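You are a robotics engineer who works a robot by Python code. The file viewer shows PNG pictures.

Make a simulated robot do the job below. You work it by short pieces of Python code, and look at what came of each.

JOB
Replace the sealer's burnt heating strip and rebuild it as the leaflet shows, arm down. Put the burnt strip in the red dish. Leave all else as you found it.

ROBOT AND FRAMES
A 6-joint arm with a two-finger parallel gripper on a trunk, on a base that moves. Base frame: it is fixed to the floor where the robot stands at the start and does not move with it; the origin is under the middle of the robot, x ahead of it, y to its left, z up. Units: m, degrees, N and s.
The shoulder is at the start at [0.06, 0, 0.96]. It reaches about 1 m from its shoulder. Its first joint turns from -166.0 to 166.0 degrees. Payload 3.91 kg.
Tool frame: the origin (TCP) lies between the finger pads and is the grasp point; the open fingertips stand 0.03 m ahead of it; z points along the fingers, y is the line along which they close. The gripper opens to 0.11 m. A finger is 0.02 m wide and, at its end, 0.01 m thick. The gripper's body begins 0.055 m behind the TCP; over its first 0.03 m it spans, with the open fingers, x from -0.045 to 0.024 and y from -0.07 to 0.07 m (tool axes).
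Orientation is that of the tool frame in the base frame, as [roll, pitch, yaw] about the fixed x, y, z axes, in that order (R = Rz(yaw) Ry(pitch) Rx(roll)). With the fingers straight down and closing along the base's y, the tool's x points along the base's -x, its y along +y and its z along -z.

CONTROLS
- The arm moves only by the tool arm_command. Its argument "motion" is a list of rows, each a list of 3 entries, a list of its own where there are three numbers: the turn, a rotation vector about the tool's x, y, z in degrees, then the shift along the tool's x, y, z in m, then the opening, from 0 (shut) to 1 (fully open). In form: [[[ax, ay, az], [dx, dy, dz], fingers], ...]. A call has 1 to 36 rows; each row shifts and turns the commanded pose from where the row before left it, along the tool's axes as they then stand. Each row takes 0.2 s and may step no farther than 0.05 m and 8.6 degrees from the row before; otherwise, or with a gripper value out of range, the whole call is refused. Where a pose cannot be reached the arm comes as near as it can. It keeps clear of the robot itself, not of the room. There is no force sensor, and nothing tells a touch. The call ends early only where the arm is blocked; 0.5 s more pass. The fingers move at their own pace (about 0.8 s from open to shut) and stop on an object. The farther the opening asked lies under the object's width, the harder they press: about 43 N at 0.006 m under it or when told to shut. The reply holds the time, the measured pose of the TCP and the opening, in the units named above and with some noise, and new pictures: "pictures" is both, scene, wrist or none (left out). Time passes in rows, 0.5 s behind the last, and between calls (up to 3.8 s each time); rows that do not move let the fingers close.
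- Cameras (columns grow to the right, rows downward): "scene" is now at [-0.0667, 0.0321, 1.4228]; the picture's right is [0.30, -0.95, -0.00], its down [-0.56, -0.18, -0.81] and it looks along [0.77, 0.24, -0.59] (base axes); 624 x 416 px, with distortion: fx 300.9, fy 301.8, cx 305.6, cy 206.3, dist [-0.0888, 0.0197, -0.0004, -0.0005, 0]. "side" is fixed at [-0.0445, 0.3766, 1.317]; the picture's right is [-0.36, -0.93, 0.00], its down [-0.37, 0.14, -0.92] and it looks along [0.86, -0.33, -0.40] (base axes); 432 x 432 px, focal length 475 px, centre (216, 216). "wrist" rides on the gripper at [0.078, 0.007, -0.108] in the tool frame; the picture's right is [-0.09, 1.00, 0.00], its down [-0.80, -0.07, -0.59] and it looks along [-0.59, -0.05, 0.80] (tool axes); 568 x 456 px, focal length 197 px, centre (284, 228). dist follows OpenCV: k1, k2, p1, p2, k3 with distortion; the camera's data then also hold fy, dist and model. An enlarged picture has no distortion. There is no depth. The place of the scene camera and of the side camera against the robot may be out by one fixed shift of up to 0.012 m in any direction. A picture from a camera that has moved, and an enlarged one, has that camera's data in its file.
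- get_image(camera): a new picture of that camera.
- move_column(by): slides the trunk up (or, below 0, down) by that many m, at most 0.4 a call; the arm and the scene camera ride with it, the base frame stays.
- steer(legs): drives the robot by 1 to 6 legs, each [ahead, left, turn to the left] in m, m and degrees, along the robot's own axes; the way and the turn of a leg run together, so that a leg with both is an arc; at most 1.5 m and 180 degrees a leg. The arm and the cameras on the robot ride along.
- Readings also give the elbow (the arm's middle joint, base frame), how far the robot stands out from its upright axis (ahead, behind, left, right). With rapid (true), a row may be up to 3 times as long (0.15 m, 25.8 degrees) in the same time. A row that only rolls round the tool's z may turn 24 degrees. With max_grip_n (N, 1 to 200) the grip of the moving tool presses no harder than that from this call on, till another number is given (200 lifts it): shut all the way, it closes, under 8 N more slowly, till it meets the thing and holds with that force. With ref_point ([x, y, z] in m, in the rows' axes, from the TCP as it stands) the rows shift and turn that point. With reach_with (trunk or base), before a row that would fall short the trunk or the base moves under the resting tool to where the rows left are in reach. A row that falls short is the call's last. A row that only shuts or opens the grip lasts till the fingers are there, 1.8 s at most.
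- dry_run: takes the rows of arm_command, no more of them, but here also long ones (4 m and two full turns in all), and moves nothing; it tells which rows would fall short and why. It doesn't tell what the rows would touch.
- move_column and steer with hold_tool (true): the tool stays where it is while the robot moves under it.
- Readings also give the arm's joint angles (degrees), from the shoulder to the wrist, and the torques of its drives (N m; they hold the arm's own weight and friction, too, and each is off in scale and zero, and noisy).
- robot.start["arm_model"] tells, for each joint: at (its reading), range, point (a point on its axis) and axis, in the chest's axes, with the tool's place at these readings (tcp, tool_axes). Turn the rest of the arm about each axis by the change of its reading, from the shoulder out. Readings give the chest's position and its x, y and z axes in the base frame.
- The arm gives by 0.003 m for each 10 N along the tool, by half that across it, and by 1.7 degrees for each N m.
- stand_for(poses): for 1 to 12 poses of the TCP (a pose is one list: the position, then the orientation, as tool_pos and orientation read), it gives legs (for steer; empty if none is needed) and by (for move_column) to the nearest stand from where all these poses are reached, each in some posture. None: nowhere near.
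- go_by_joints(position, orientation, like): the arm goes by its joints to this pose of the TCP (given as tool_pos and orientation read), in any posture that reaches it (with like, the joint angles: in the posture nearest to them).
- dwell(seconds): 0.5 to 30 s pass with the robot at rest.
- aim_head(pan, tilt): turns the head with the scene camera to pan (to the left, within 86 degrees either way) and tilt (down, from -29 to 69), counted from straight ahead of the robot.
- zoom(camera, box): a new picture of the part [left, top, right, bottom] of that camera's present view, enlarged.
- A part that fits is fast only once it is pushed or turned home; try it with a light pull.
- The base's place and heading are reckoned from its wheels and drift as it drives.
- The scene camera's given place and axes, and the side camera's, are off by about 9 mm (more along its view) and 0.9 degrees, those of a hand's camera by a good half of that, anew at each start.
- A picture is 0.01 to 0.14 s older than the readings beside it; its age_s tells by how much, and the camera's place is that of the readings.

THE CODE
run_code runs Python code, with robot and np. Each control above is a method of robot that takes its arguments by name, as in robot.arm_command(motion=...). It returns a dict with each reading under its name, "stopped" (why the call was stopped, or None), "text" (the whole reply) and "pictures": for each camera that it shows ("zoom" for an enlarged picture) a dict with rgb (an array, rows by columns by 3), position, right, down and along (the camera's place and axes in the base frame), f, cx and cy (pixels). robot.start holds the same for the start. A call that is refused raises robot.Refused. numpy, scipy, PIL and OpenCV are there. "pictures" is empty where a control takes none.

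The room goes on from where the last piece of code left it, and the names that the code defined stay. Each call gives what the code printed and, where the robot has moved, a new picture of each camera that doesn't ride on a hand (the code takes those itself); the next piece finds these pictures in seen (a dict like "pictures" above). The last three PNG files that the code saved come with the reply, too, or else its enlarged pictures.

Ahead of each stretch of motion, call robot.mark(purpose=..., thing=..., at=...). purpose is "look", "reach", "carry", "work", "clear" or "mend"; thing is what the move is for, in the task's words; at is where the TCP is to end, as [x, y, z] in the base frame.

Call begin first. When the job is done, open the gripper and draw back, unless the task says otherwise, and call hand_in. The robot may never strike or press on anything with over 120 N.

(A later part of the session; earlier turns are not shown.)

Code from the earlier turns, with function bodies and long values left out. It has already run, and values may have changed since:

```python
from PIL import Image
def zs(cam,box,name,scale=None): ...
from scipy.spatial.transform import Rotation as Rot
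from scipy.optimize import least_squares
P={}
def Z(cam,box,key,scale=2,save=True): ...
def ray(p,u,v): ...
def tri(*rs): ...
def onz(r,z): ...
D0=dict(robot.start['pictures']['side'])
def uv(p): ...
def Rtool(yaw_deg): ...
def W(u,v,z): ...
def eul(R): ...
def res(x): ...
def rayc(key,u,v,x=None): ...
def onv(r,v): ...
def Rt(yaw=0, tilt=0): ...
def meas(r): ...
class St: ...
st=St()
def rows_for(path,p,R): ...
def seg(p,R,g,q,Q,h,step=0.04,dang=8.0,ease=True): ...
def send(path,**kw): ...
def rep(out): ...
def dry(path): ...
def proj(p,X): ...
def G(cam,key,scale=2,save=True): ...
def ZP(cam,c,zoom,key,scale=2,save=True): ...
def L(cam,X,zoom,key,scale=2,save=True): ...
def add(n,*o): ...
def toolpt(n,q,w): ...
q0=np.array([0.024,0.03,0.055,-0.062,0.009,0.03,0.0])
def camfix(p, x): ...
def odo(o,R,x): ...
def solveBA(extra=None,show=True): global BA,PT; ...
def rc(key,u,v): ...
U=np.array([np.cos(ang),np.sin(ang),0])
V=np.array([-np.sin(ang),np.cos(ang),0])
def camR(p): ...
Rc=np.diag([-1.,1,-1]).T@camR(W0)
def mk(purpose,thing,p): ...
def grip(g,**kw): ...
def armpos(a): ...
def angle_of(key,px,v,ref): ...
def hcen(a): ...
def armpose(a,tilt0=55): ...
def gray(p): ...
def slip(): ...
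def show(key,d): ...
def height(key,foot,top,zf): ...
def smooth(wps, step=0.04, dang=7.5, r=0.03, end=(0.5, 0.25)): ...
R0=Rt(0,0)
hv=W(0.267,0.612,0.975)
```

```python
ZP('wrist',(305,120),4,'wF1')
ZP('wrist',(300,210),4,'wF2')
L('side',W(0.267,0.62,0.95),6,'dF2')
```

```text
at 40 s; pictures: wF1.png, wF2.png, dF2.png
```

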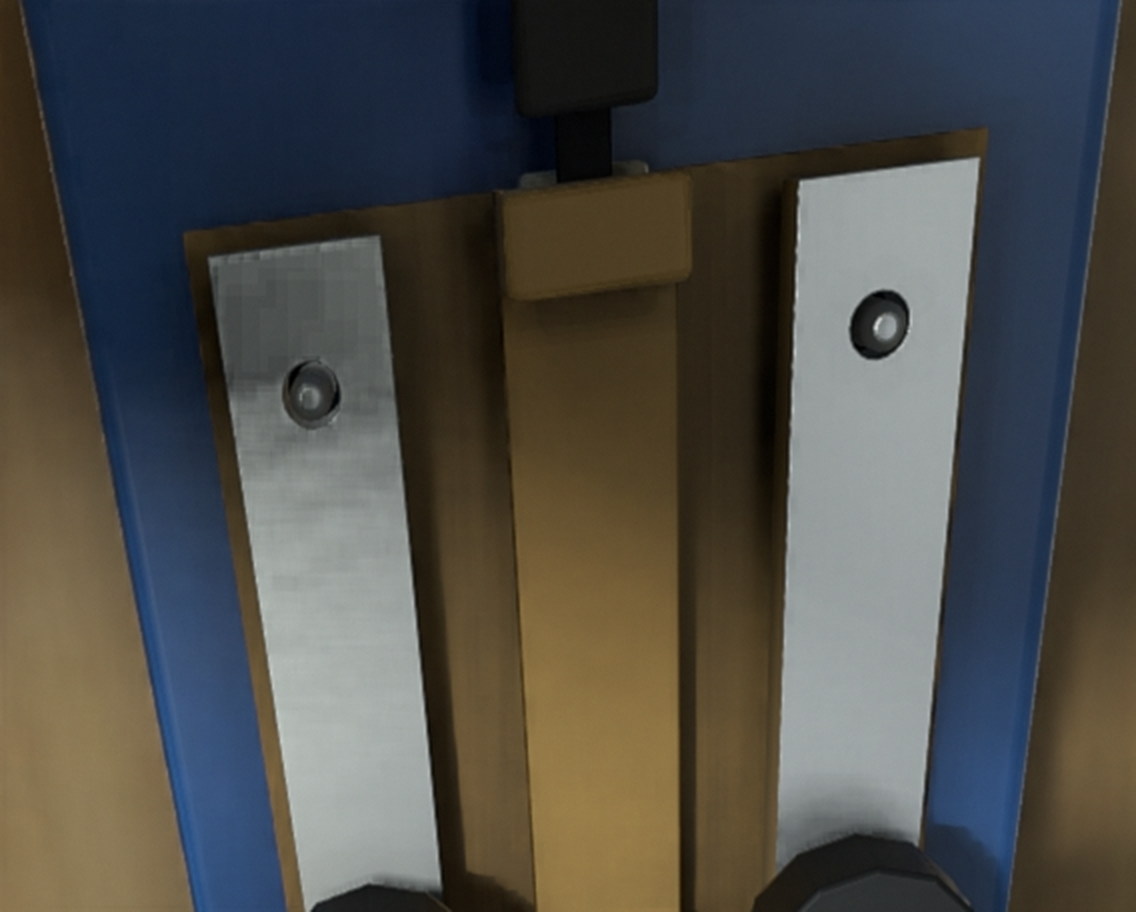

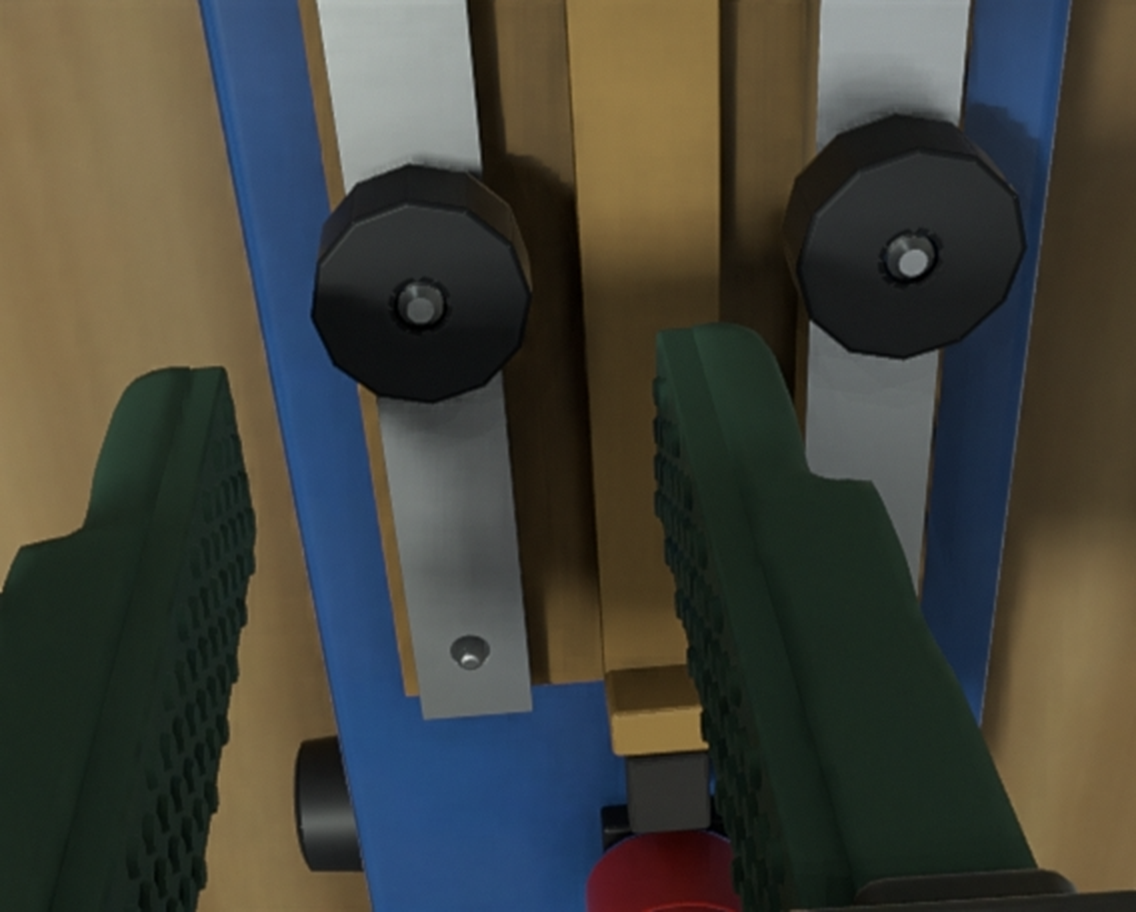

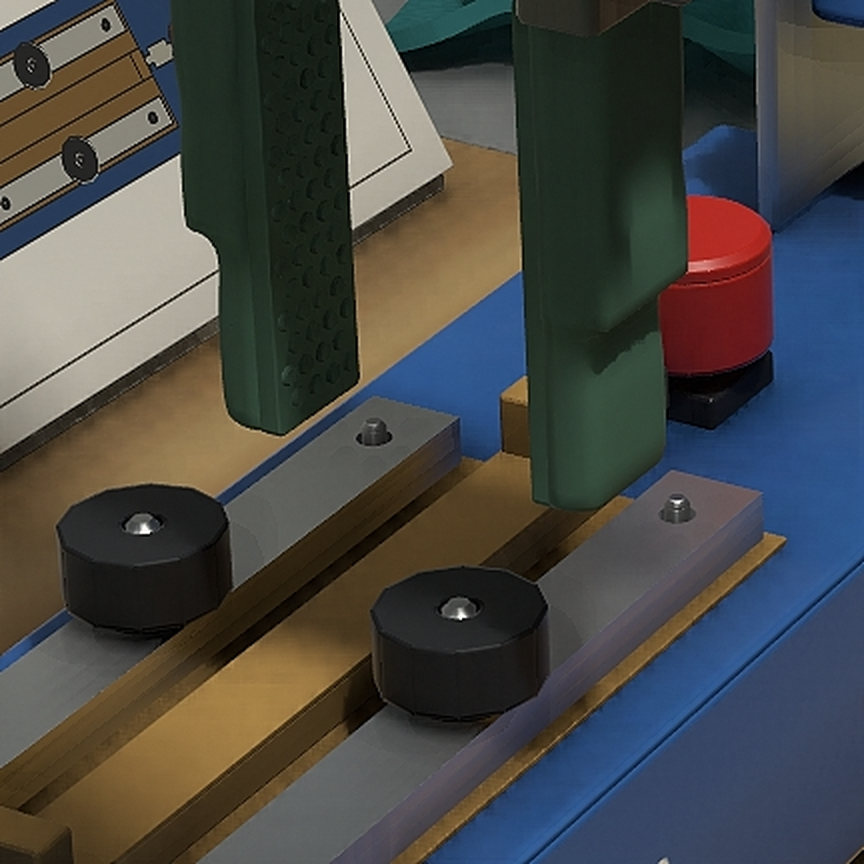

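```python
def cray(p,u,v):
    s=p.get('s',1); u=(u+0.5)/s-0.5; v=(v+0.5)/s-0.5
    d=np.array([(u-p['cx'])/p['f'],(v-p['cy'])/p['f'],1.]); return d/np.linalg.norm(d)
STOP={'A':dict(keys=['wA','wA1','wA2','wA3','sB1','sB2','dB1'],w=0.0941,se=0),'B':dict(keys=['wB1','wB','sC1'],w=0.0681,se=0),'C':dict(keys=['wC1'],w=0.04,se=0),'F':dict(keys=['wF1','wF2','dF1','dF2','sF1'],w=0.0373,se=1)}
O2=[]
def ob(key,**kw):
    for n,(u,v) in kw.items(): O2.append((key,n,u,v))
ob('sB1',pinFL=(552,523),pinFR=(1132,463),studF=(848,451),covFL=(492,605),covFR=(1208,530),bFFL=(500,566),bFBL=(490,511),tPP=(568,213),tMP=(650,158),sM2=(738,63))
ob('sB2',lamp=(521,654),hinge=(1015,263),FRtop=(1101,506),bFFR=(481,489),bFBR=(461,437))
ob('wA2',pinFL=(280,719),covFL=(270,604),bFFL=(283,638),bFBL=(354,676))
ob('wA3',pinFR=(665,448),studF=(835,263),covFR=(588,440),lamp=(530,356),FRtop=(338,746),bFFR=(604,467),bFBR=(675,493),tPP=(1024,270),tMP=(1006,440),tPM=(30,350),tMM=(79,510))
ob('wA',sM2=(305,592),sM1=(419,586),sP1=(711,568),sP2=(838,561))
ob('dB1',sM2=(656,133),sM1=(536,146),sP1=(241,174),sP2=(120,186),tPP=(211,582),tPM=(722,534),pinFR=(462,749),studF=(311,817),covFR=(537,775),FRtop=(832,574))
ob('wB1',covFL=(384,403),covBL=(751,370),studB=(700,654),pinFR=(514,734),tPM=(306,638),tPP=(847,594),tMM=(337,742),tMP=(840,710))
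ob('sC1',tPP=(441,251),tMP=(507,213),pinFL=(781,662),studF=(1030,600),covFL=(731,730))
ob('wC1',pinFL=(412,226),pinBL=(713,190),pinFR=(517,792),pinBR=(715,773),studF=(474,604),studB=(719,577),covFL=(335,99),covBL=(774,43),bFFL=(352,134),bFBL=(444,123),bBFL=(666,95),bBBL=(761,83),bFFR=(495,826),bFBR=(551,822),bBFR=(686,808),bBBR=(744,804))
ob('wF1',covFL=(184,232),covBL=(988,128),bFFL=(208,257),bFBL=(381,235),bBFL=(798,181),bBBL=(979,157),pinFL=(309,397),pinBL=(885,326))
ob('wF2',studF=(421,310),studB=(913,263),pinFR=(471,661),bFFR=(423,719),bFBR=(532,711),covFR=(406,696),tPM=(224,367),tPP=(660,332))
ob('dF2',studF=(459,602),studB=(143,518),pinFR=(677,499),pinBR=(374,422),covFR=(786,539),bFFR=(762,493),bFBR=(673,470),bBFR=(459,418),bBBR=(380,398),tPP=(280,435),tMP=(358,384),tPM=(535,501))
ob('dF1',pinFL=(367,598),pinBL=(193,547),covFL=(376,673),bFFL=(368,637),bFBL=(314,621),sP2=(265,26),sP1=(332,39),sM1=(504,75),sM2=(577,90),lamp=(717,497))
ob('sF1',pinFL=(340,537),pinBL=(314,418),pinFR=(727,492),pinBR=(681,377),covFL=(301,590),covFR=(777,535),lamp=(798,620),hinge=(1129,352),studB=(499,373),FRtop=(1187,516))
for k in ('sd1','sd2'): STOP['A']['keys'].append(k)
ob('sd1',pinFL=(757,519),covFL=(766,639),bFFL=(755,586),bFBL=(672,559))
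ob('sd2',pinFR=(344,607),studF=(152,693),covFR=(436,639),lamp=(515,769),FRtop=(814,388),hinge=(656,183),bFFR=(418,601),bFBR=(343,581))
K2S={k:s for s in STOP for k in STOP[s]['keys']}
sgn={'F':-1,'B':1,'L':-1,'R':1,'P':1,'M':-1}
g0_=np.array([0.06,0.027,0.012,0.023,0.074,0.0375,0.072,0.008,0.009])
free=['lamp','hinge','FRtop']
def spt(n,g,fr):
    if n in free: return fr[free.index(n)]
    if n[:3]=='pin': return np.array([sgn[n[4]]*g[0],sgn[n[3]]*g[1],g[2]])
    if n[:4]=='stud': return np.array([0,sgn[n[4]]*g[1],g[3]])
    if n[:3]=='cov': return np.array([sgn[n[4]]*g[4],sgn[n[3]]*g[5],0.001])
    if n[0]=='b': return np.array([sgn[n[3]]*g[6],sgn[n[1]]*g[1]+sgn[n[2]]*g[7],g[8]])
def tpt(n,q,w):
    if n[0]=='s': return np.array([q[0],sgn[n[1]]*(q[1] if n[2]=='1' else q[2]),q[3]])
    return np.array([sgn[n[1]]*q[4],sgn[n[2]]*(w/2+q[6]),q[5]])
rv=lambda a: Rot.from_rotvec(a).as_matrix()
c_w0=np.array([0.078,0.0061,-0.109]); 
sc0=(P['sB1']['position'].copy(),camR(P['sB1'])); sd0=(D0['position'].copy(),camR(D0))
B3=np.array([U,V,[0,0,1]]).T
def unpack(x):
    d={}; d['scene']=(sc0[0]+x[0:3],rv(x[3:6])@sc0[1]); d['side']=(sd0[0]+x[6:9],rv(x[9:12])@sd0[1]); d['mount']=(c_w0+x[12:15],rv(x[15:18])@Rc)
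    d['q']=x[18:25]; d['g']=x[25:34]; d['fr']=x[34:43].reshape(3,3)
    d['S']=[(W(x[43],x[44],x[49]),B3@rv([0,0,x[45]])),(W(x[46],x[47],x[49]),B3@rv([0,0,x[48]]))]
    d['T']={}
    for i,s in enumerate(STOP):
        cp,cR=P[STOP[s]['keys'][0]]['cmd']; e=x[50+6*i:56+6*i]
        d['T'][s]=(cp+B3@e[:3],rv(B3@e[3:])@cR)
    return d
def res2(x,lab=None):
    d=unpack(x); r=[]
    r+=list(x[0:3]/0.008)+list(np.degrees(x[3:6])/0.6)+list(x[6:9]/0.008)+list(np.degrees(x[9:12])/0.6)+list(x[12:15]/0.004)+list(np.degrees(x[15:18])/0.4)
    r+=list((d['q']-q0)/np.array([0.003,.01,.01,.01,.001,.0002,.0005]))+list((d['g']-g0_)/0.003)
    for i in range(len(STOP)): r+=list(x[50+6*i:53+6*i]/0.0015)+list(np.degrees(x[53+6*i:56+6*i])/0.15)
    for key,n,u,v in O2:
        p=P[key]; s=K2S[key]; tp,tR=d['T'][s]
        if p['cam']=='wrist': o,R=tp+tR@d['mount'][0],tR@d['mount'][1]
        else: o,R=d[p['cam']]
        if n[0]=='t' or n[:2] in('sM','sP'): X=tp+tR@tpt(n,d['q'],STOP[s]['w']); sig=0.0004
        else:
            sp,sR=d['S'][STOP[s]['se']]; X=sp+sR@spt(n,d['g'],d['fr']); sig=0.0002 if n not in free else 0.0005
        if p['cam']!='wrist': sig*=1.5
        e=np.cross(X-o,R@cray(p,u,v)); r+=list(e/sig)
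        if lab is not None: lab.append((round(float(np.linalg.norm(e))*1000,2),key,n))
    return np.array(r)
x0=np.r_[np.zeros(18),q0,g0_,np.array([uv(PT[n])-np.array([0.2605,0.64,0.895]) for n in free]).ravel(),0.2605,0.64,0,0.263,0.638,0.015,0.895,np.zeros(6*len(STOP))]
s2=least_squares(res2,x0,loss='soft_l1',f_scale=2,x_scale=0.001); x=s2.x; D2=unpack(x)
sdv=np.sqrt(np.diag(np.linalg.inv(s2.jac.T@s2.jac)))
print(s2.cost,len(O2)); print('scene',x[:3],np.degrees(x[3:6]),'side',x[6:9],np.degrees(x[9:12])); print('mount',D2['mount'][0],np.degrees(x[15:18]),sdv[12:15],np.degrees(sdv[15:18]))
print('q',D2['q'],'g',D2['g'],sdv[25:34]); print(D2['fr']); print('S',x[43:50],np.degrees(x[[45,48]]))
for i,s in enumerate(STOP):
    k=STOP[s]['keys'][0]; cp,cR=P[k]['cmd']; mp,mR=P[k]['tool']
    print(s,'dev',np.round(x[50+6*i:53+6*i]*1000,2),np.round(np.degrees(x[53+6*i:56+6*i]),2),'read',np.round(uv(mp-cp)*1000,1),np.round(np.degrees(uv(Rot.from_matrix(mR@cR.T).as_rotvec())),2),'cam',np.round(uv(P[k]['position']-cp-cR@c_w0)*1000,1),np.round(np.degrees(uv(Rot.from_matrix(camR(P[k])@Rc.T@cR.T).as_rotvec())),2))
lab=[];res2(x,lab);print(sorted(lab)[::-1][:12], np.median([l[0] for l in lab]))
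```

```text
96.46128538897045 133
scene [ 0.0022 -0.0055 -0.0055] [-0.2113 -0.5473 -0.6749] side [-0.0029 -0.0006 -0.0029] [ 0.2042  0.0964 -0.4702]
mount [ 0.0797  0.006  -0.1071] [-0.0551  0.0502  0.0211] [0.0006 0.0004 0.0008] [0.1019 0.1256 0.1475]
q [ 0.0234  0.0252  0.0458 -0.0649  0.0092  0.03    0.0013] g [0.0602 0.027  0.0112 0.0236 0.0739 0.0378 0.0721 0.0079 0.009 ] [0.0003 0.0002 0.0001 0.0002 0.0004 0.0002 0.0004 0.0001 0.0001]
[[ 0.0804 -0.0498 -0.0257]
 [ 0.1861 -0.0219  0.0451]
 [ 0.204  -0.0486 -0.0013]]
S [ 0.2632  0.6388 -0.0003  0.2639  0.6351  0.0176  0.8963] [-0.0173  1.0104]
A dev [ 1.92 -0.46  0.9 ] [-0.04 -0.23 -0.2 ] read [-0.9  1.  -0.2] [-0.3  -0.08 -0.08] cam [-2.1  1.3  0.8] [-0.21 -0.23 -0.14]
B dev [-0.43  0.92  0.5 ] [ 0.05 -0.1   0.09] read [-3.2  1.3 -0.5] [-0.09 -0.   -0.04] cam [-3.3  0.5 -0.6] [-0.09 -0.16 -0.04]
C dev [-0.93  0.67  0.07] [0.   0.27 0.14] read [-1.7 -0.2 -1.8] [-0.    0.7   0.01] cam [-1.4  1.8  1.6] [-0.16  0.73 -0.08]
F dev [-0.45 -0.98 -1.23] [-0.1   0.03 -0.  ] read [-1.8  0.4 -2.2] [-0.2   0.2   0.01] cam [-1.9 -0.5 -2.2] [-0.34  0.13 -0.05]
[(1.8, 'wB1', 'tMM'), (1.48, 'sF1', 'studB'), (1.2, 'dF2', 'tPP'), (1.14, 'wF2', 'tPM'), (1.11, 'wF2', 'tPP'), (1.04, 'wB1', 'tMP'), (0.89, 'dF2', 'bBBR'), (0.84, 'dF2', 'tPM'), (0.82, 'sd2', 'hinge'), (0.67, 'wA3', 'tMP'), (0.66, 'sd1', 'bFFL'), (0.64, 'dF2', 'tMP')] 0.25
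at 40 s; pictures: none, as the robot has not moved
```

```python
O2=[o for o in O2 if not (o[0]=='wB1' and o[1] in('tMM','tMP'))]
def res3(x):
    for i,s in enumerate(STOP): STOP[s]['w']=x[-4+i] if i<3 else x[-1]
    return np.r_[res2(x[:-4]),(x[-4:]-np.array([0.0935,0.0681,0.04,0.0385]))/np.array([0.0007,0.0003,0.001,0.002])]
s3=least_squares(res3,np.r_[x,0.0941,0.0681,0.04,0.0385],loss='soft_l1',f_scale=2,x_scale=0.001); res3(s3.x); x=s3.x[:-4]; D2=unpack(x)
sdv=np.sqrt(np.diag(np.linalg.inv(s3.jac.T@s3.jac)))
print(s3.cost,s3.x[-4:]); print('scene',x[:3],np.degrees(x[3:6]),'side',x[6:9],np.degrees(x[9:12])); print('mount',D2['mount'][0],np.degrees(x[15:18]),sdv[12:15],np.degrees(sdv[15:18]))
print('q',D2['q'],'g',D2['g'],sdv[25:34]); print('S',x[43:50],np.degrees(x[[45,48]]))
for i,s in enumerate(STOP):
    print(s,'dev',np.round(x[50+6*i:53+6*i]*1000,2),np.round(np.degrees(x[53+6*i:56+6*i]),2),sdv[50+6*i:53+6*i])
lab=[];res2(x,lab);print(sorted(lab)[::-1][:12], np.median([l[0] for l in lab]))
tp,tR=D2['T']['F']; sp,sR=D2['S'][1]; print('stud F in the tool frame',tR.T@(sp+sR@spt('studF',D2['g'],D2['fr'])-tp))
```

```text
71.99480560530623 [0.0939 0.0681 0.04   0.0403]
scene [ 0.0065 -0.0035 -0.0095] [-0.1715 -0.5247 -0.6478] side [ 0.003  -0.0021 -0.0058] [ 0.2265  0.0991 -0.4611]
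mount [ 0.0791  0.0059 -0.1055] [-0.0691  0.0579  0.0354] [0.0006 0.0004 0.0009] [0.1029 0.1268 0.1475]
q [ 0.0233  0.025   0.0454 -0.0637  0.0094  0.03    0.0007] g [0.0596 0.0268 0.0112 0.0234 0.0732 0.0375 0.0714 0.0079 0.0089] [0.0004 0.0002 0.0001 0.0002 0.0004 0.0002 0.0004 0.0001 0.0001]
S [ 0.2626  0.6385 -0.0005  0.2632  0.6348  0.0174  0.8972] [-0.0284  0.9994]
A dev [1.68 0.03 0.97] [-0.02 -0.23 -0.19] [0.0009 0.0009 0.0008]
B dev [0.13 0.56 0.76] [ 0.04 -0.11  0.08] [0.0009 0.0009 0.0009]
C dev [-1.15  0.32 -0.63] [-0.01  0.29  0.14] [0.0009 0.0009 0.001 ]
F dev [-0.91 -1.07 -0.58] [-0.11  0.03 -0.  ] [0.0009 0.0008 0.0009]
[(1.47, 'sF1', 'studB'), (0.85, 'dF2', 'bBBR'), (0.79, 'sd2', 'hinge'), (0.65, 'sd1', 'bFFL'), (0.64, 'sC1', 'tPP'), (0.58, 'dB1', 'FRtop'), (0.55, 'sd1', 'bFBL'), (0.52, 'dF2', 'pinBR'), (0.5, 'sC1', 'studF'), (0.49, 'wA2', 'pinFL'), (0.47, 'sF1', 'hinge'), (0.46, 'wA3', 'studF')] 0.21
stud F in the tool frame [ 0.0024 -0.0028  0.0539]
at 40 s; pictures: none, as the robot has not moved
```

```python
MO=D2['mount']; GEO=D2['g']; SCN=D2['scene']; SID=D2['side']
def campose(p):
    if p['cam']=='wrist':
        cp,cR=p['cmd']; return cp+cR@MO[0],cR@MO[1]
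    return SCN if p['cam']=='scene' else SID
def r2(key,u,v):
    o,R=campose(P[key]); return o,R@cray(P[key],u,v)
def pj(key,X):
    p=P[key]; o,R=campose(p); c=(np.atleast_2d(X)-o)@R; s=p.get('s',1)
    return np.c_[(p['f']*c[:,0]/c[:,2]+p['cx']+.5)*s-.5,(p['f']*c[:,1]/c[:,2]+p['cy']+.5)*s-.5]
SE=np.array([0.2641,0.6359,0.8978,1.0])   # sealer in commanded coordinates: u,v,z,yaw
def SW(a,b,c,S=None):
    S=SE if S is None else S
    return W(*S[:3])+B3@rv([0,0,np.radians(S[3])])@np.array([a,b,c])
def SL(X,S=None):
    S=SE if S is None else S
    return (B3@rv([0,0,np.radians(S[3])])).T@(X-W(*S[:3]))
def WZ(X,zoom,key,scale=2,save=True):
    o,R=st.p+st.R@MO[0],st.R@MO[1]; c=(X-o)@R
    return ZP('wrist',(197.2*c[0]/c[2]+284,197.2*c[1]/c[2]+228),zoom,key,scale,save)
RS=Rt(0,0) if False else Rt(SE[3],0)
kF=SW(0,-0.0268,0.012+0.03)
mk('reach',"the front knob",kF)
g=st.g
send(smooth([(kF+[0,0,0.018],RS,g),(kF,RS,g)],step=0.015,r=0.008))
WZ(kF-[0,0,0.024],5,'kF0')
grip(0,max_grip_n=15)
WZ(kF-[0,0,0.024],5,'kF1')
mk('work',"the front knob",kF+[0,0,0.005])
send(seg(st.p,st.R,0,kF+[0,0,0.005],RS,0,step=0.0017))
WZ(st.p-[0,0,0.024],5,'kF2')
```

```text
t 41.8 uvz [0.2643 0.6093 0.9376] err mm [-0.3  0.2 -2.2] deg [-0.2  -0.1   0.31] w 0.0399 tq [-0.76, -17.45, 0.94, -7.94, -0.9, 0.05, 0.06] chest 0.9609
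t 43.7 uvz [0.2648 0.6093 0.9386] err mm [ 0.2  0.2 -1.2] deg [-0.2   0.2   0.31] w 0.0242 tq [-1.22, -16.96, 1.06, -9.2, -0.75, -0.34, -0.02] chest 0.9597
t 44.7 uvz [0.2651 0.6067 0.9401] err mm [ 0.6 -2.4 -4.7] deg [-0.5  -0.21  0.21] w 0.0244 tq [-1.37, -21.45, 0.93, -10.67, -1.22, 0.2, 0.02] chest 0.9595
at 45 s; pictures: scene, side, kF0.png, kF1.png, kF2.png
```

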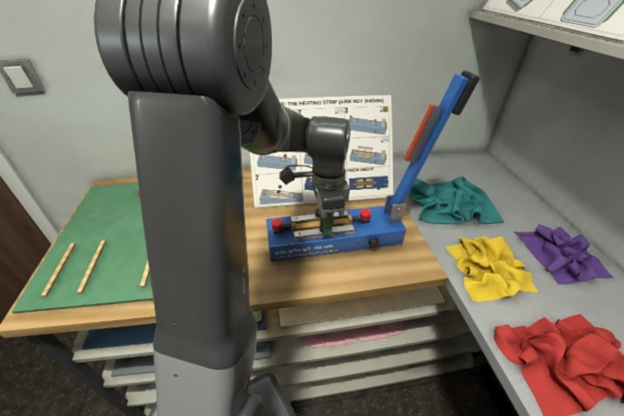

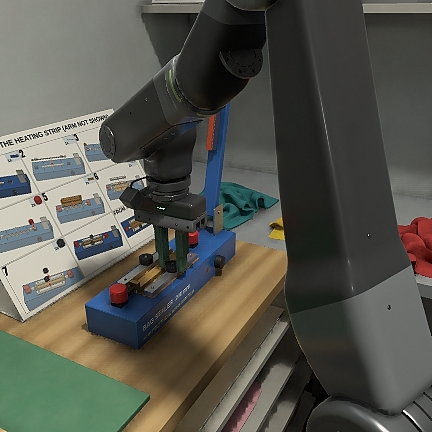

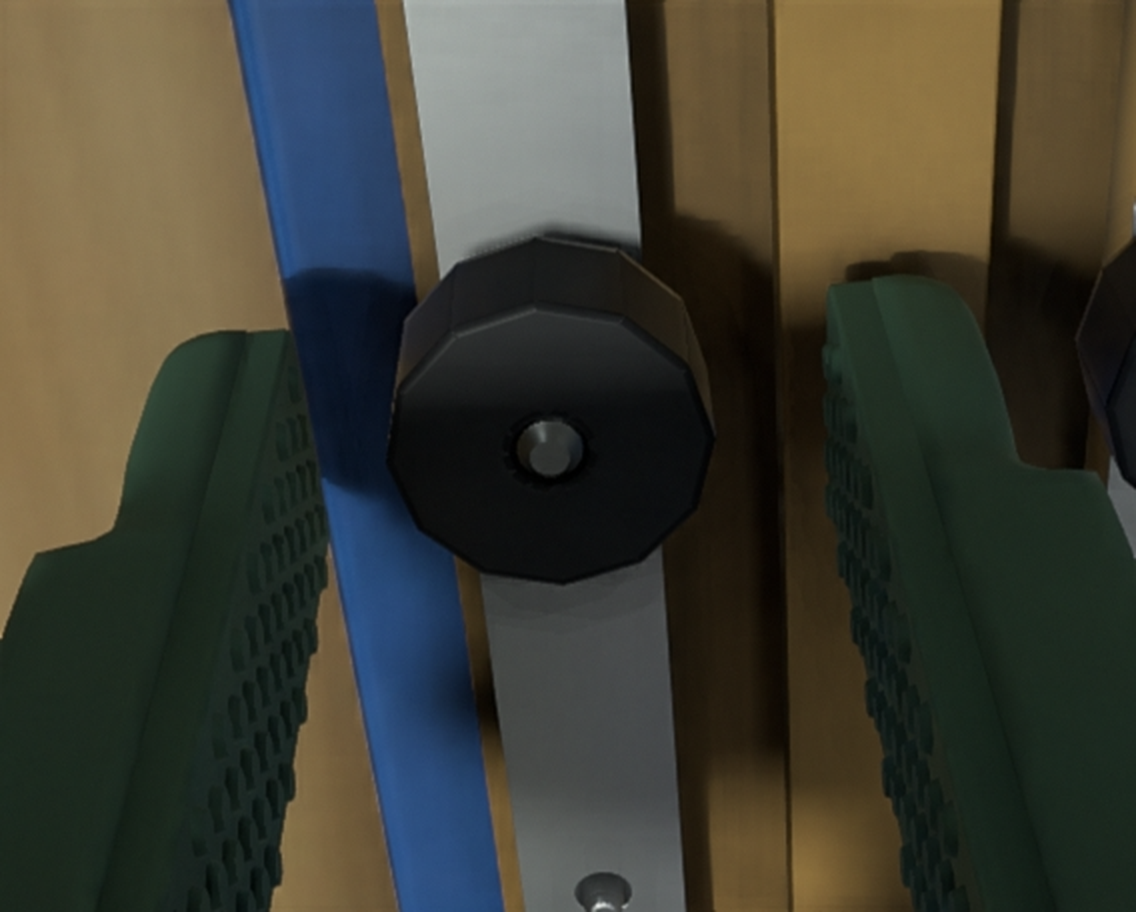

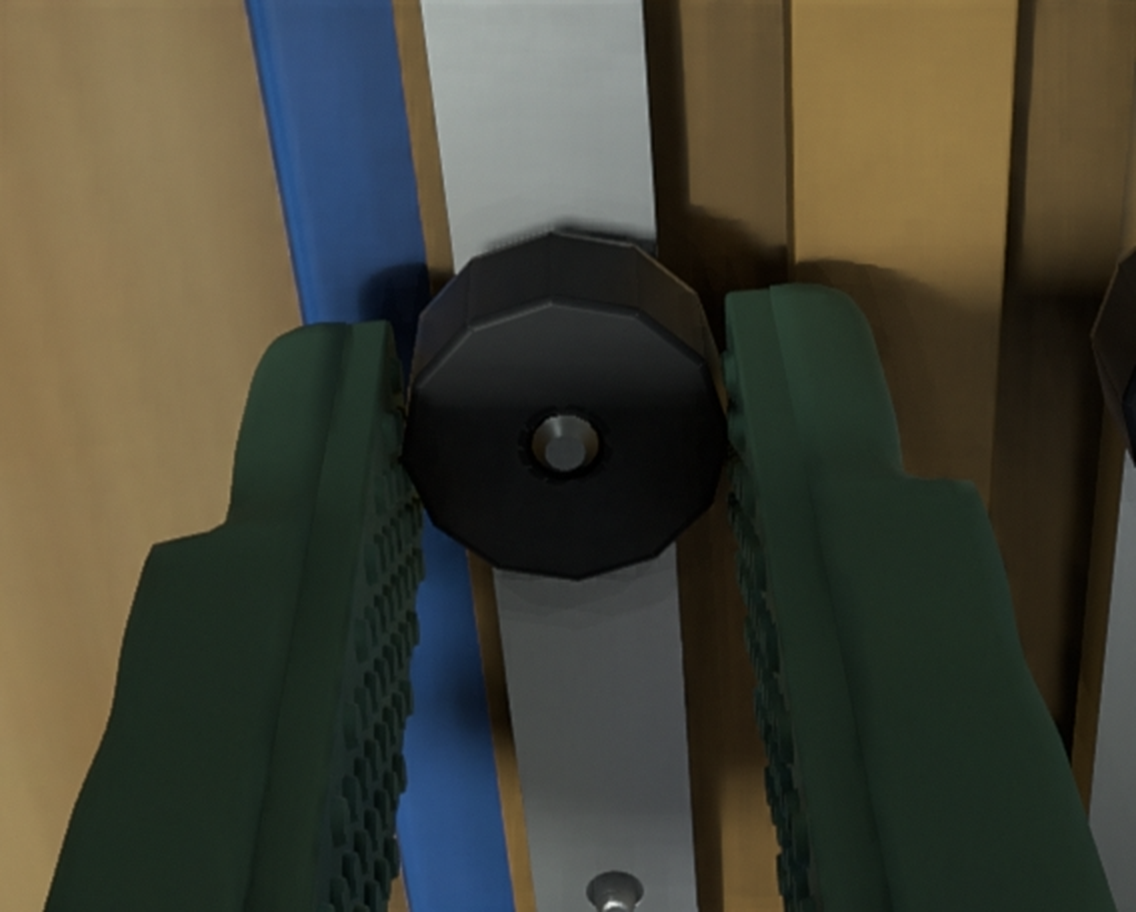

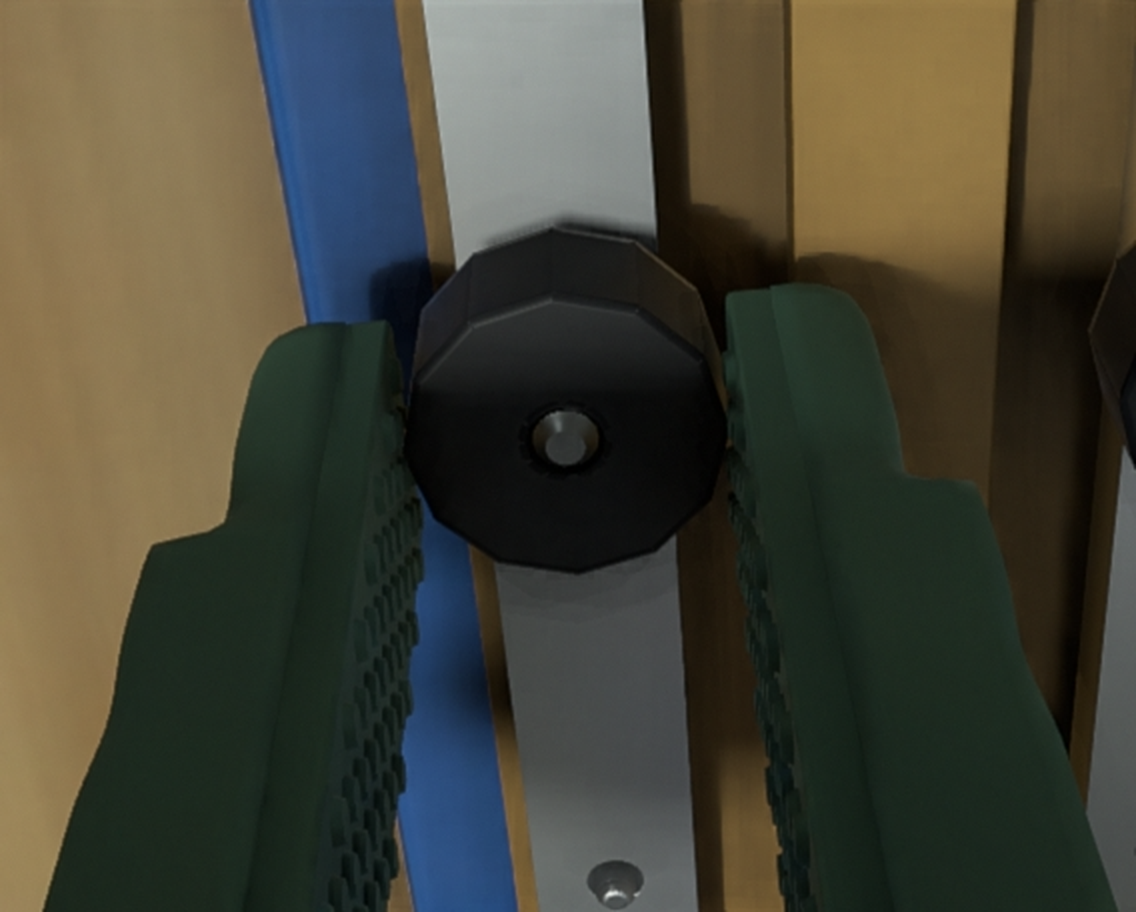

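```python
def tool_pt(key,u,v,ztool):
    d=MO[1]@cray(P[key],u,v); o=MO[0]; return o+d*(ztool-o[2])/d[2]
for k,px in (('kF0',(549,456)),('kF1',(565,451)),('kF2',(565,447))):
    print(k,tool_pt(k,*px,0.042-0.0234), SL(onz(r2(k,*px),SE[2]+0.0234)))
print(tool_pt('kF0',604,912,0.042-0.0112),tool_pt('kF1',615,910,0.042-0.0112),tool_pt('kF2',616,897,0.042-0.0112))
print(st.last['text'])
```

```text
kF0 [ 0.0034 -0.0013  0.0186] [-0.0034 -0.0281  0.0234]
kF1 [ 0.0037 -0.      0.0186] [-0.0037 -0.0268  0.0234]
kF2 [ 0.004  -0.      0.0186] [-0.001  -0.0271  0.0234]
[-0.0558 -0.0014  0.0308] [-0.0556 -0.0003  0.0308] [-0.0539 -0.0001  0.0308]
time: 44.7
tool_pos: [0.6346, 0.189, 0.9401]
orientation: [-179.5, 0.2, 131.4]
gripper_width: 0.0244
joint angles: [44.3, 28.5, 0.0, 90.2, -0.6, 61.4, 66.7]
joint torques: [-1.37, -21.45, 0.93, -10.67, -1.22, 0.2, 0.02]
elbow: [0.3342, 0.1641, 1.362]
joints allow a turn about the tool's z of: [100.0, -230.0]
trunk travel left (down, up): [-0.375, 0.165]
robot x, y, heading: [0.1545, 0.0648, 61.8]
stands out: [0.442, 0.28, 0.28, 0.416]
chest position: [0.1558, 0.0638, 0.9595]
chest axes: [[0.4682, 0.8836, -0.0008], [-0.8836, 0.4682, 0.0017], [0.0018, -0.0001, 1.0]]
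head pan, tilt: [-30.1, 39.9]
at 45 s; pictures: none, as the robot has not moved
```

```python
def turn_path(ax,degs,dz=0,g=None,step=12,p=None,R=None):
    p=st.p if p is None else p; R=st.R if R is None else R; g=st.g if g is None else g
    c=p+R@np.array([ax[0],ax[1],0]); n=int(np.ceil(abs(degs)/step)); out=[]
    for t in np.arange(1,n+1)/n:
        Q=rv([0,0,np.radians(degs*t)]); out.append((c+Q@(p-c)+np.array([0,0,dz*t]),Q@R,g))
    return out
path=[(kF+[0,0,0.0015],RS,0)]
path+=turn_path((0.0037,0),35,step=7,p=path[0][0],R=RS,g=0)
send(path)
WZ(st.p-[0,0,0.024],5,'kF3')
L('side',W(0.267,0.62,0.92),6,'b')
L('scene',W(0.28,0.64,0.92),4,'c')
```

```text
t 46.3 uvz [0.264  0.6101 0.94  ] err mm [ 0.1 -1.2 -1.3] deg [-0.16 -0.12  0.11] w 0.0242 tq [-1.38, -16.51, 1.02, -8.13, -0.81, -0.64, 0.04] chest 0.9599
at 46 s; pictures: scene, side, kF3.png, b.png, c.png
```

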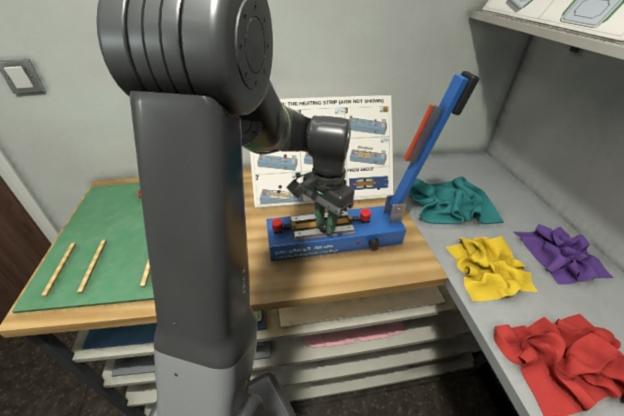

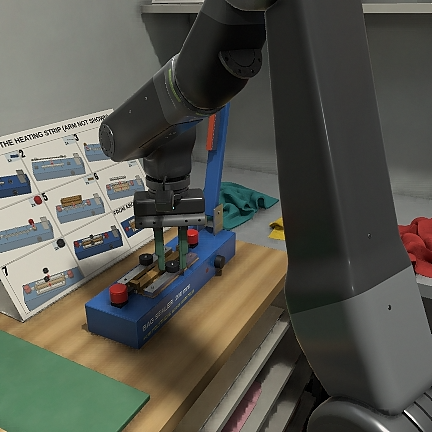

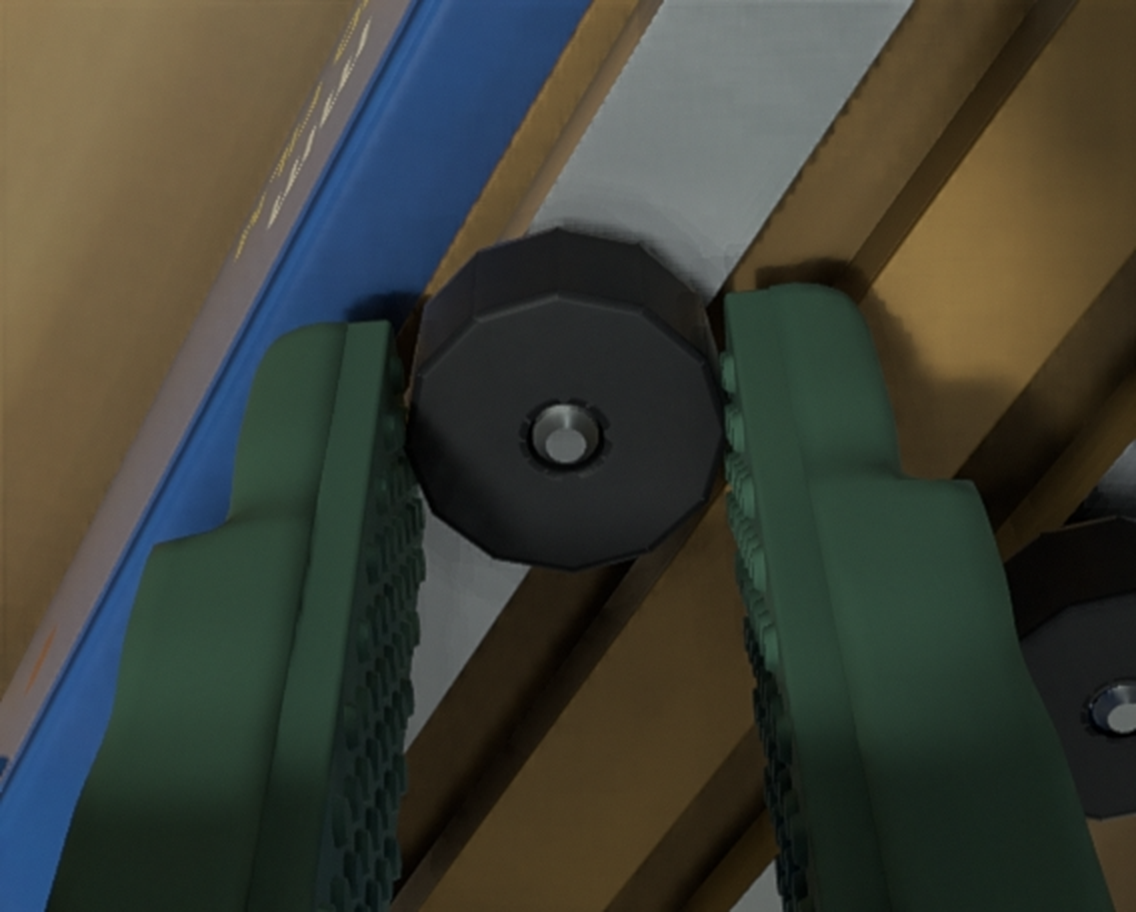

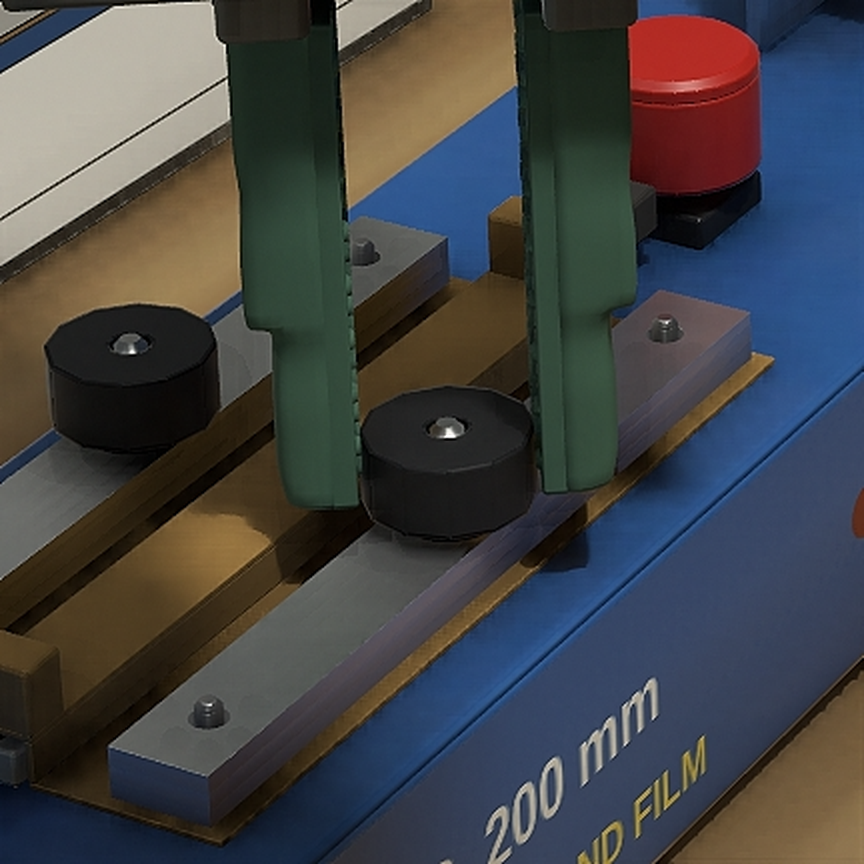

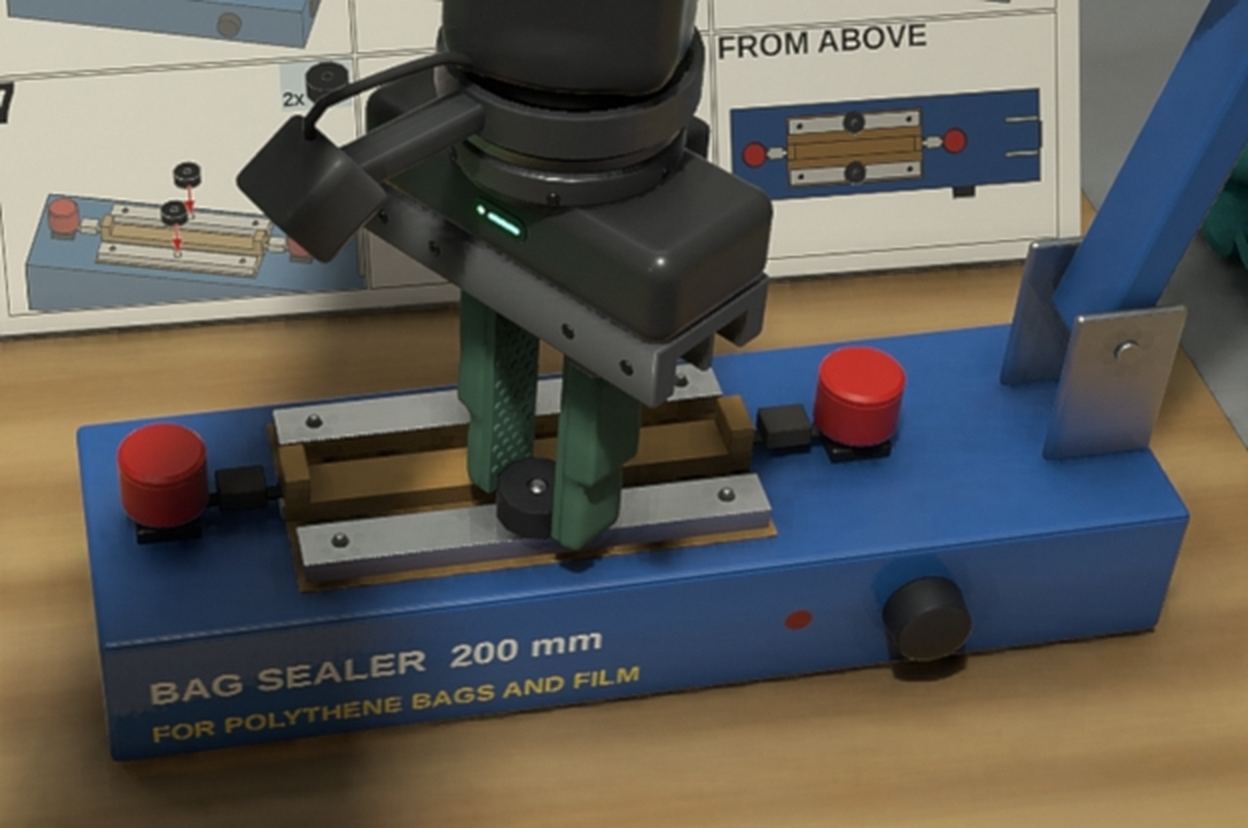

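```python
L('side',W(0.267,0.62,0.92),6,'dk0',save=False)
send(turn_path((0.0039,0),90,dz=0.001,step=8.5))
WZ(st.p-[0,0,0.024],5,'kF4')
send(turn_path((0.0039,0),90,dz=0.001,step=8.5))
WZ(st.p-[0,0,0.024],5,'kF5')
L('side',W(0.267,0.62,0.92),6,'dk1')
print(st.last['text'])
```

```text
t 49.0 uvz [0.2602 0.6118 0.9392] err mm [ 1.8 -0.3 -3.1] deg [-0.1  -0.2   0.31] w 0.0239 tq [-1.9, -17.4, 0.99, -9.23, -0.18, -0.38, 0.15] chest 0.9599
t 51.6 uvz [0.2576 0.6062 0.9418] err mm [ 0.  -0.4 -1.5] deg [-0.18 -0.26  0.01] w 0.0237 tq [-2.93, -17.84, 1.14, -8.44, -0.18, -0.38, -0.01] chest 0.9599
time: 51.6
tool_pos: [0.6293, 0.1944, 0.9418]
orientation: [179.7, -0.1, -13.8]
gripper_width: 0.0237
joint angles: [43.6, 27.8, 0.0, 91.1, -0.4, 61.1, -147.4]
joint torques: [-2.93, -17.84, 1.14, -8.44, -0.18, -0.38, -0.01]
elbow: [0.3316, 0.164, 1.3651]
joints allow a turn about the tool's z of: [320.0, -20.0]
trunk travel left (down, up): [-0.375, 0.165]
robot x, y, heading: [0.1544, 0.0648, 61.8]
stands out: [0.441, 0.28, 0.28, 0.459]
chest position: [0.1561, 0.0629, 0.9599]
chest axes: [[0.4683, 0.8836, 0.0], [-0.8836, 0.4683, 0.0015], [0.0013, -0.0007, 1.0]]
head pan, tilt: [-30.1, 39.9]
at 52 s; pictures: scene, side, kF4.png, kF5.png, dk1.png
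```

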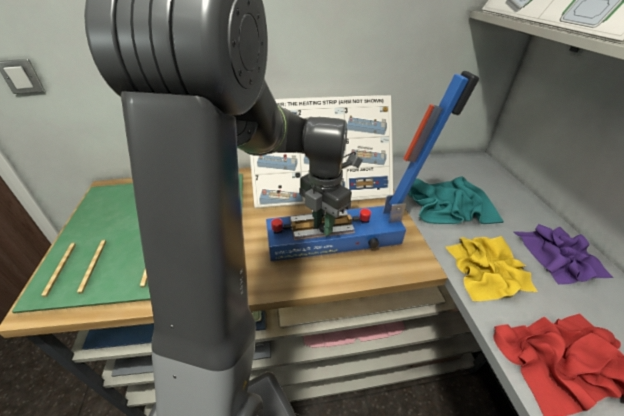

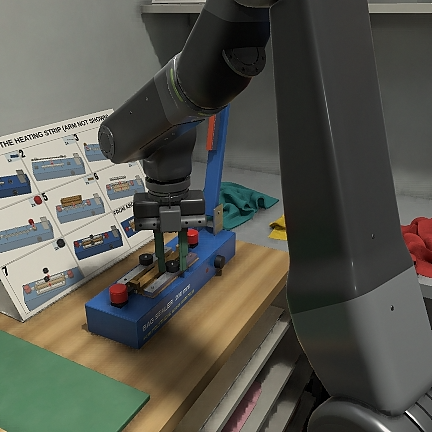

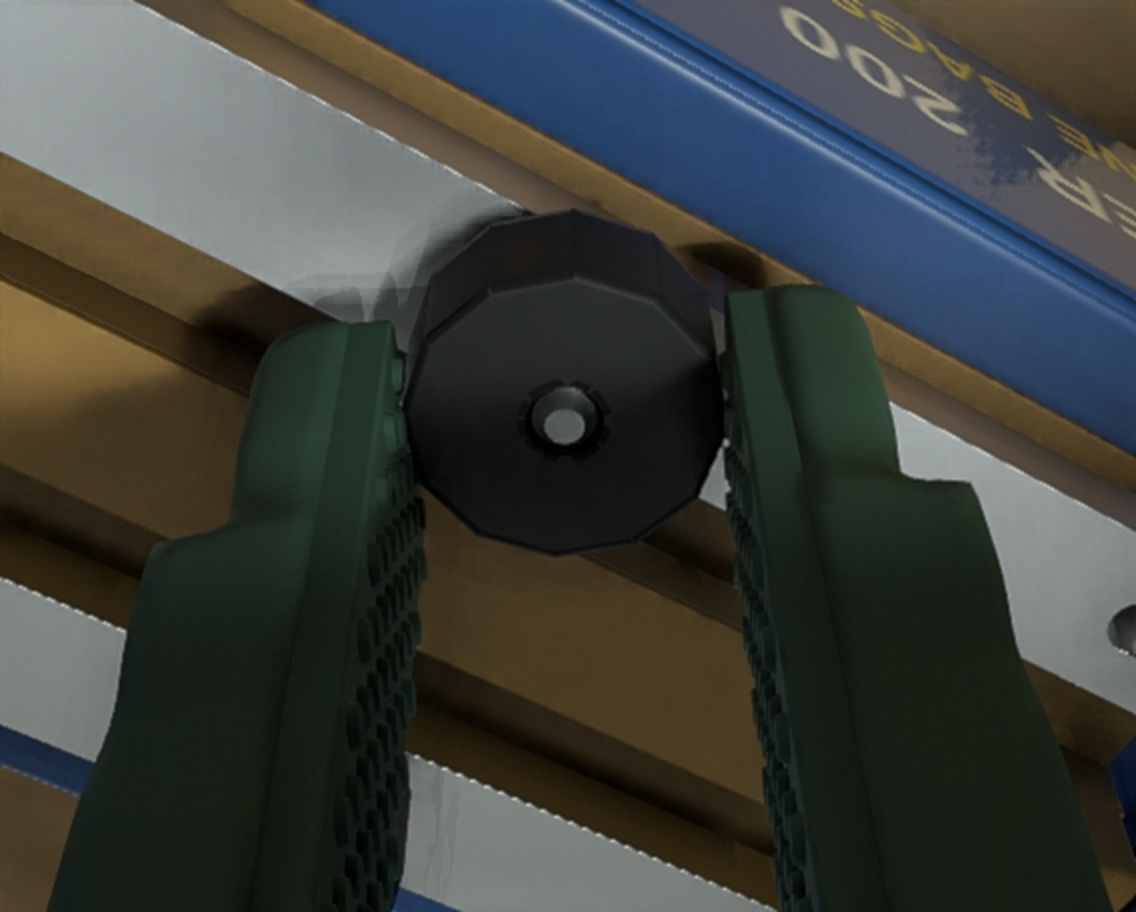

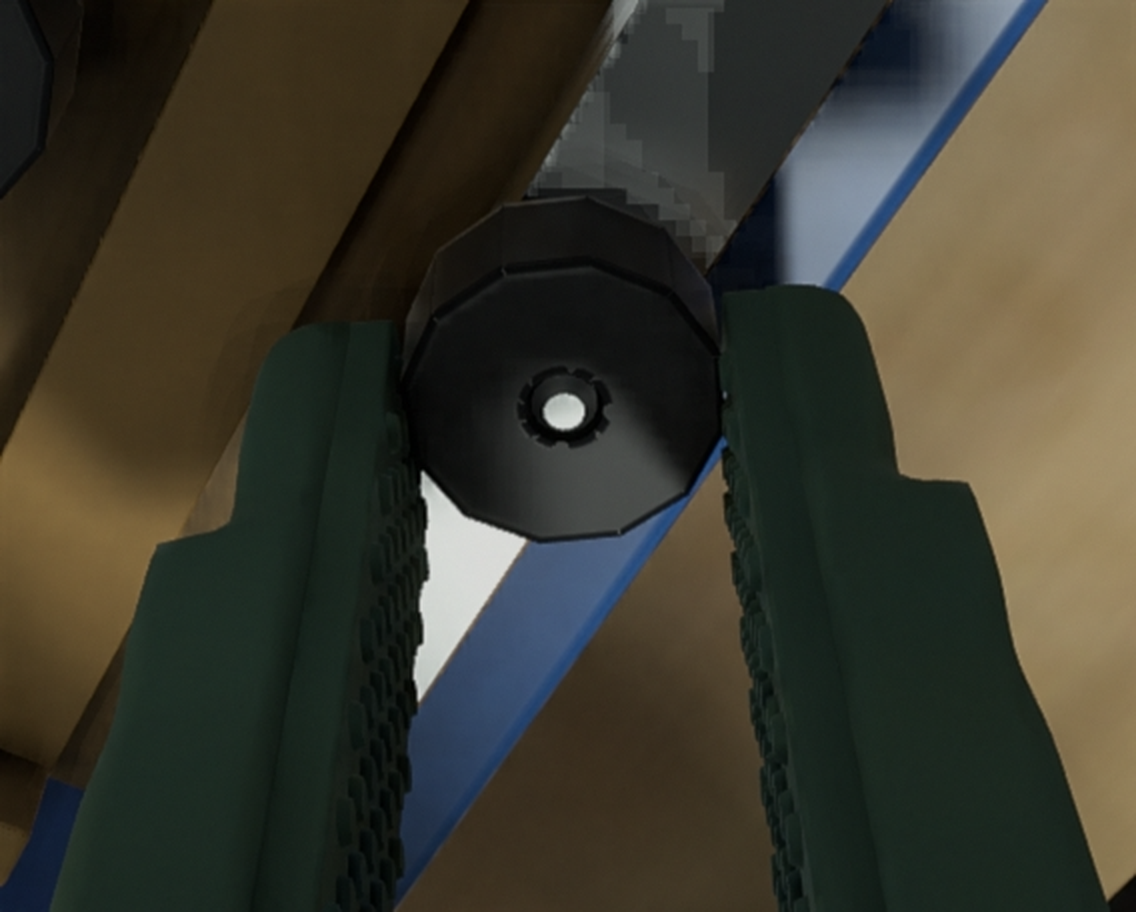

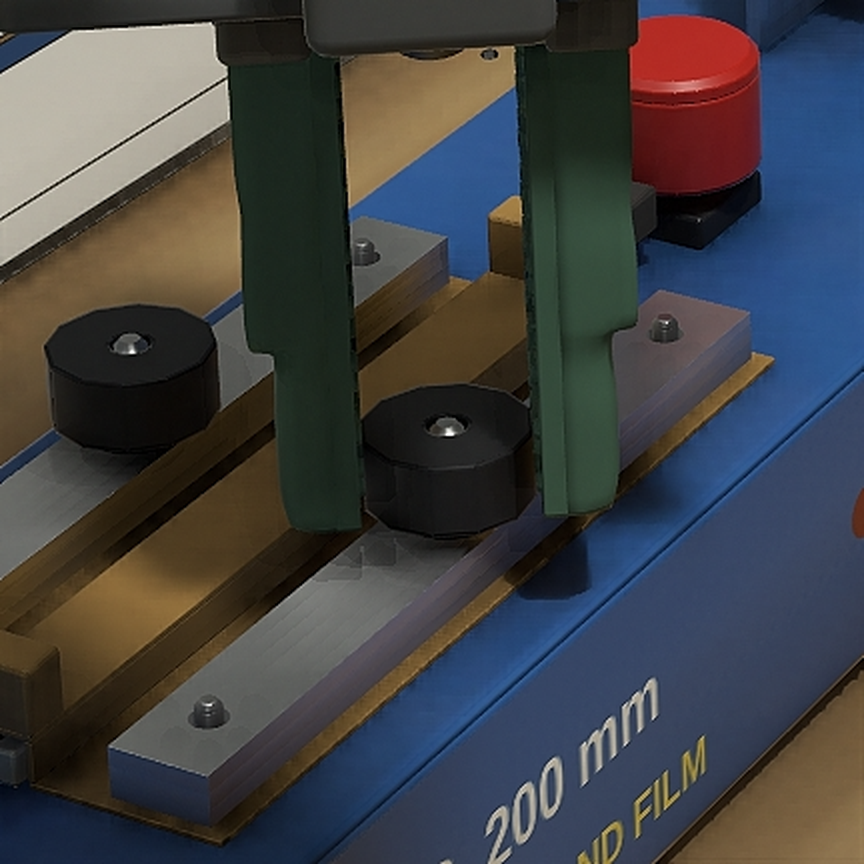

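```python
def crop(key,box,k=4):
    im=Image.fromarray(P[key]['rgb']).crop(box); 
    a=np.clip((np.array(im)/255.)**0.6*255,0,255).astype(np.uint8)
    return np.array(Image.fromarray(a).resize((im.width*k,im.height*k),Image.BICUBIC))
bx=(170,180,280,290)
Image.fromarray(np.hstack([crop('dk0',bx,5),crop('dk1',bx,5)])).save('a.png')
for k in ('dk0','dk1'):
    g_=gray(P[k]); print(k,np.round(g_[188:200,218:228].mean(1)),np.round(g_[262:276,218:228].mean(1)))
print(P['dk0']['f'],np.linalg.norm(SID[0]-kF))
```

```text
dk0 [60. 61. 60. 62. 63. 37. 22. 26. 27. 29. 32. 33.] [25. 24. 24. 23. 23. 27.  6. 18.  0. 28. 22. 21. 25. 33.]
dk1 [63. 62. 63. 65. 51. 14. 23. 23. 24. 24. 24. 24.] [24. 24. 24. 26. 19.  6. 19.  0. 26. 22. 21. 18. 29. 36.]
2848.3 0.794178335654739
at 52 s; pictures: a.png
```

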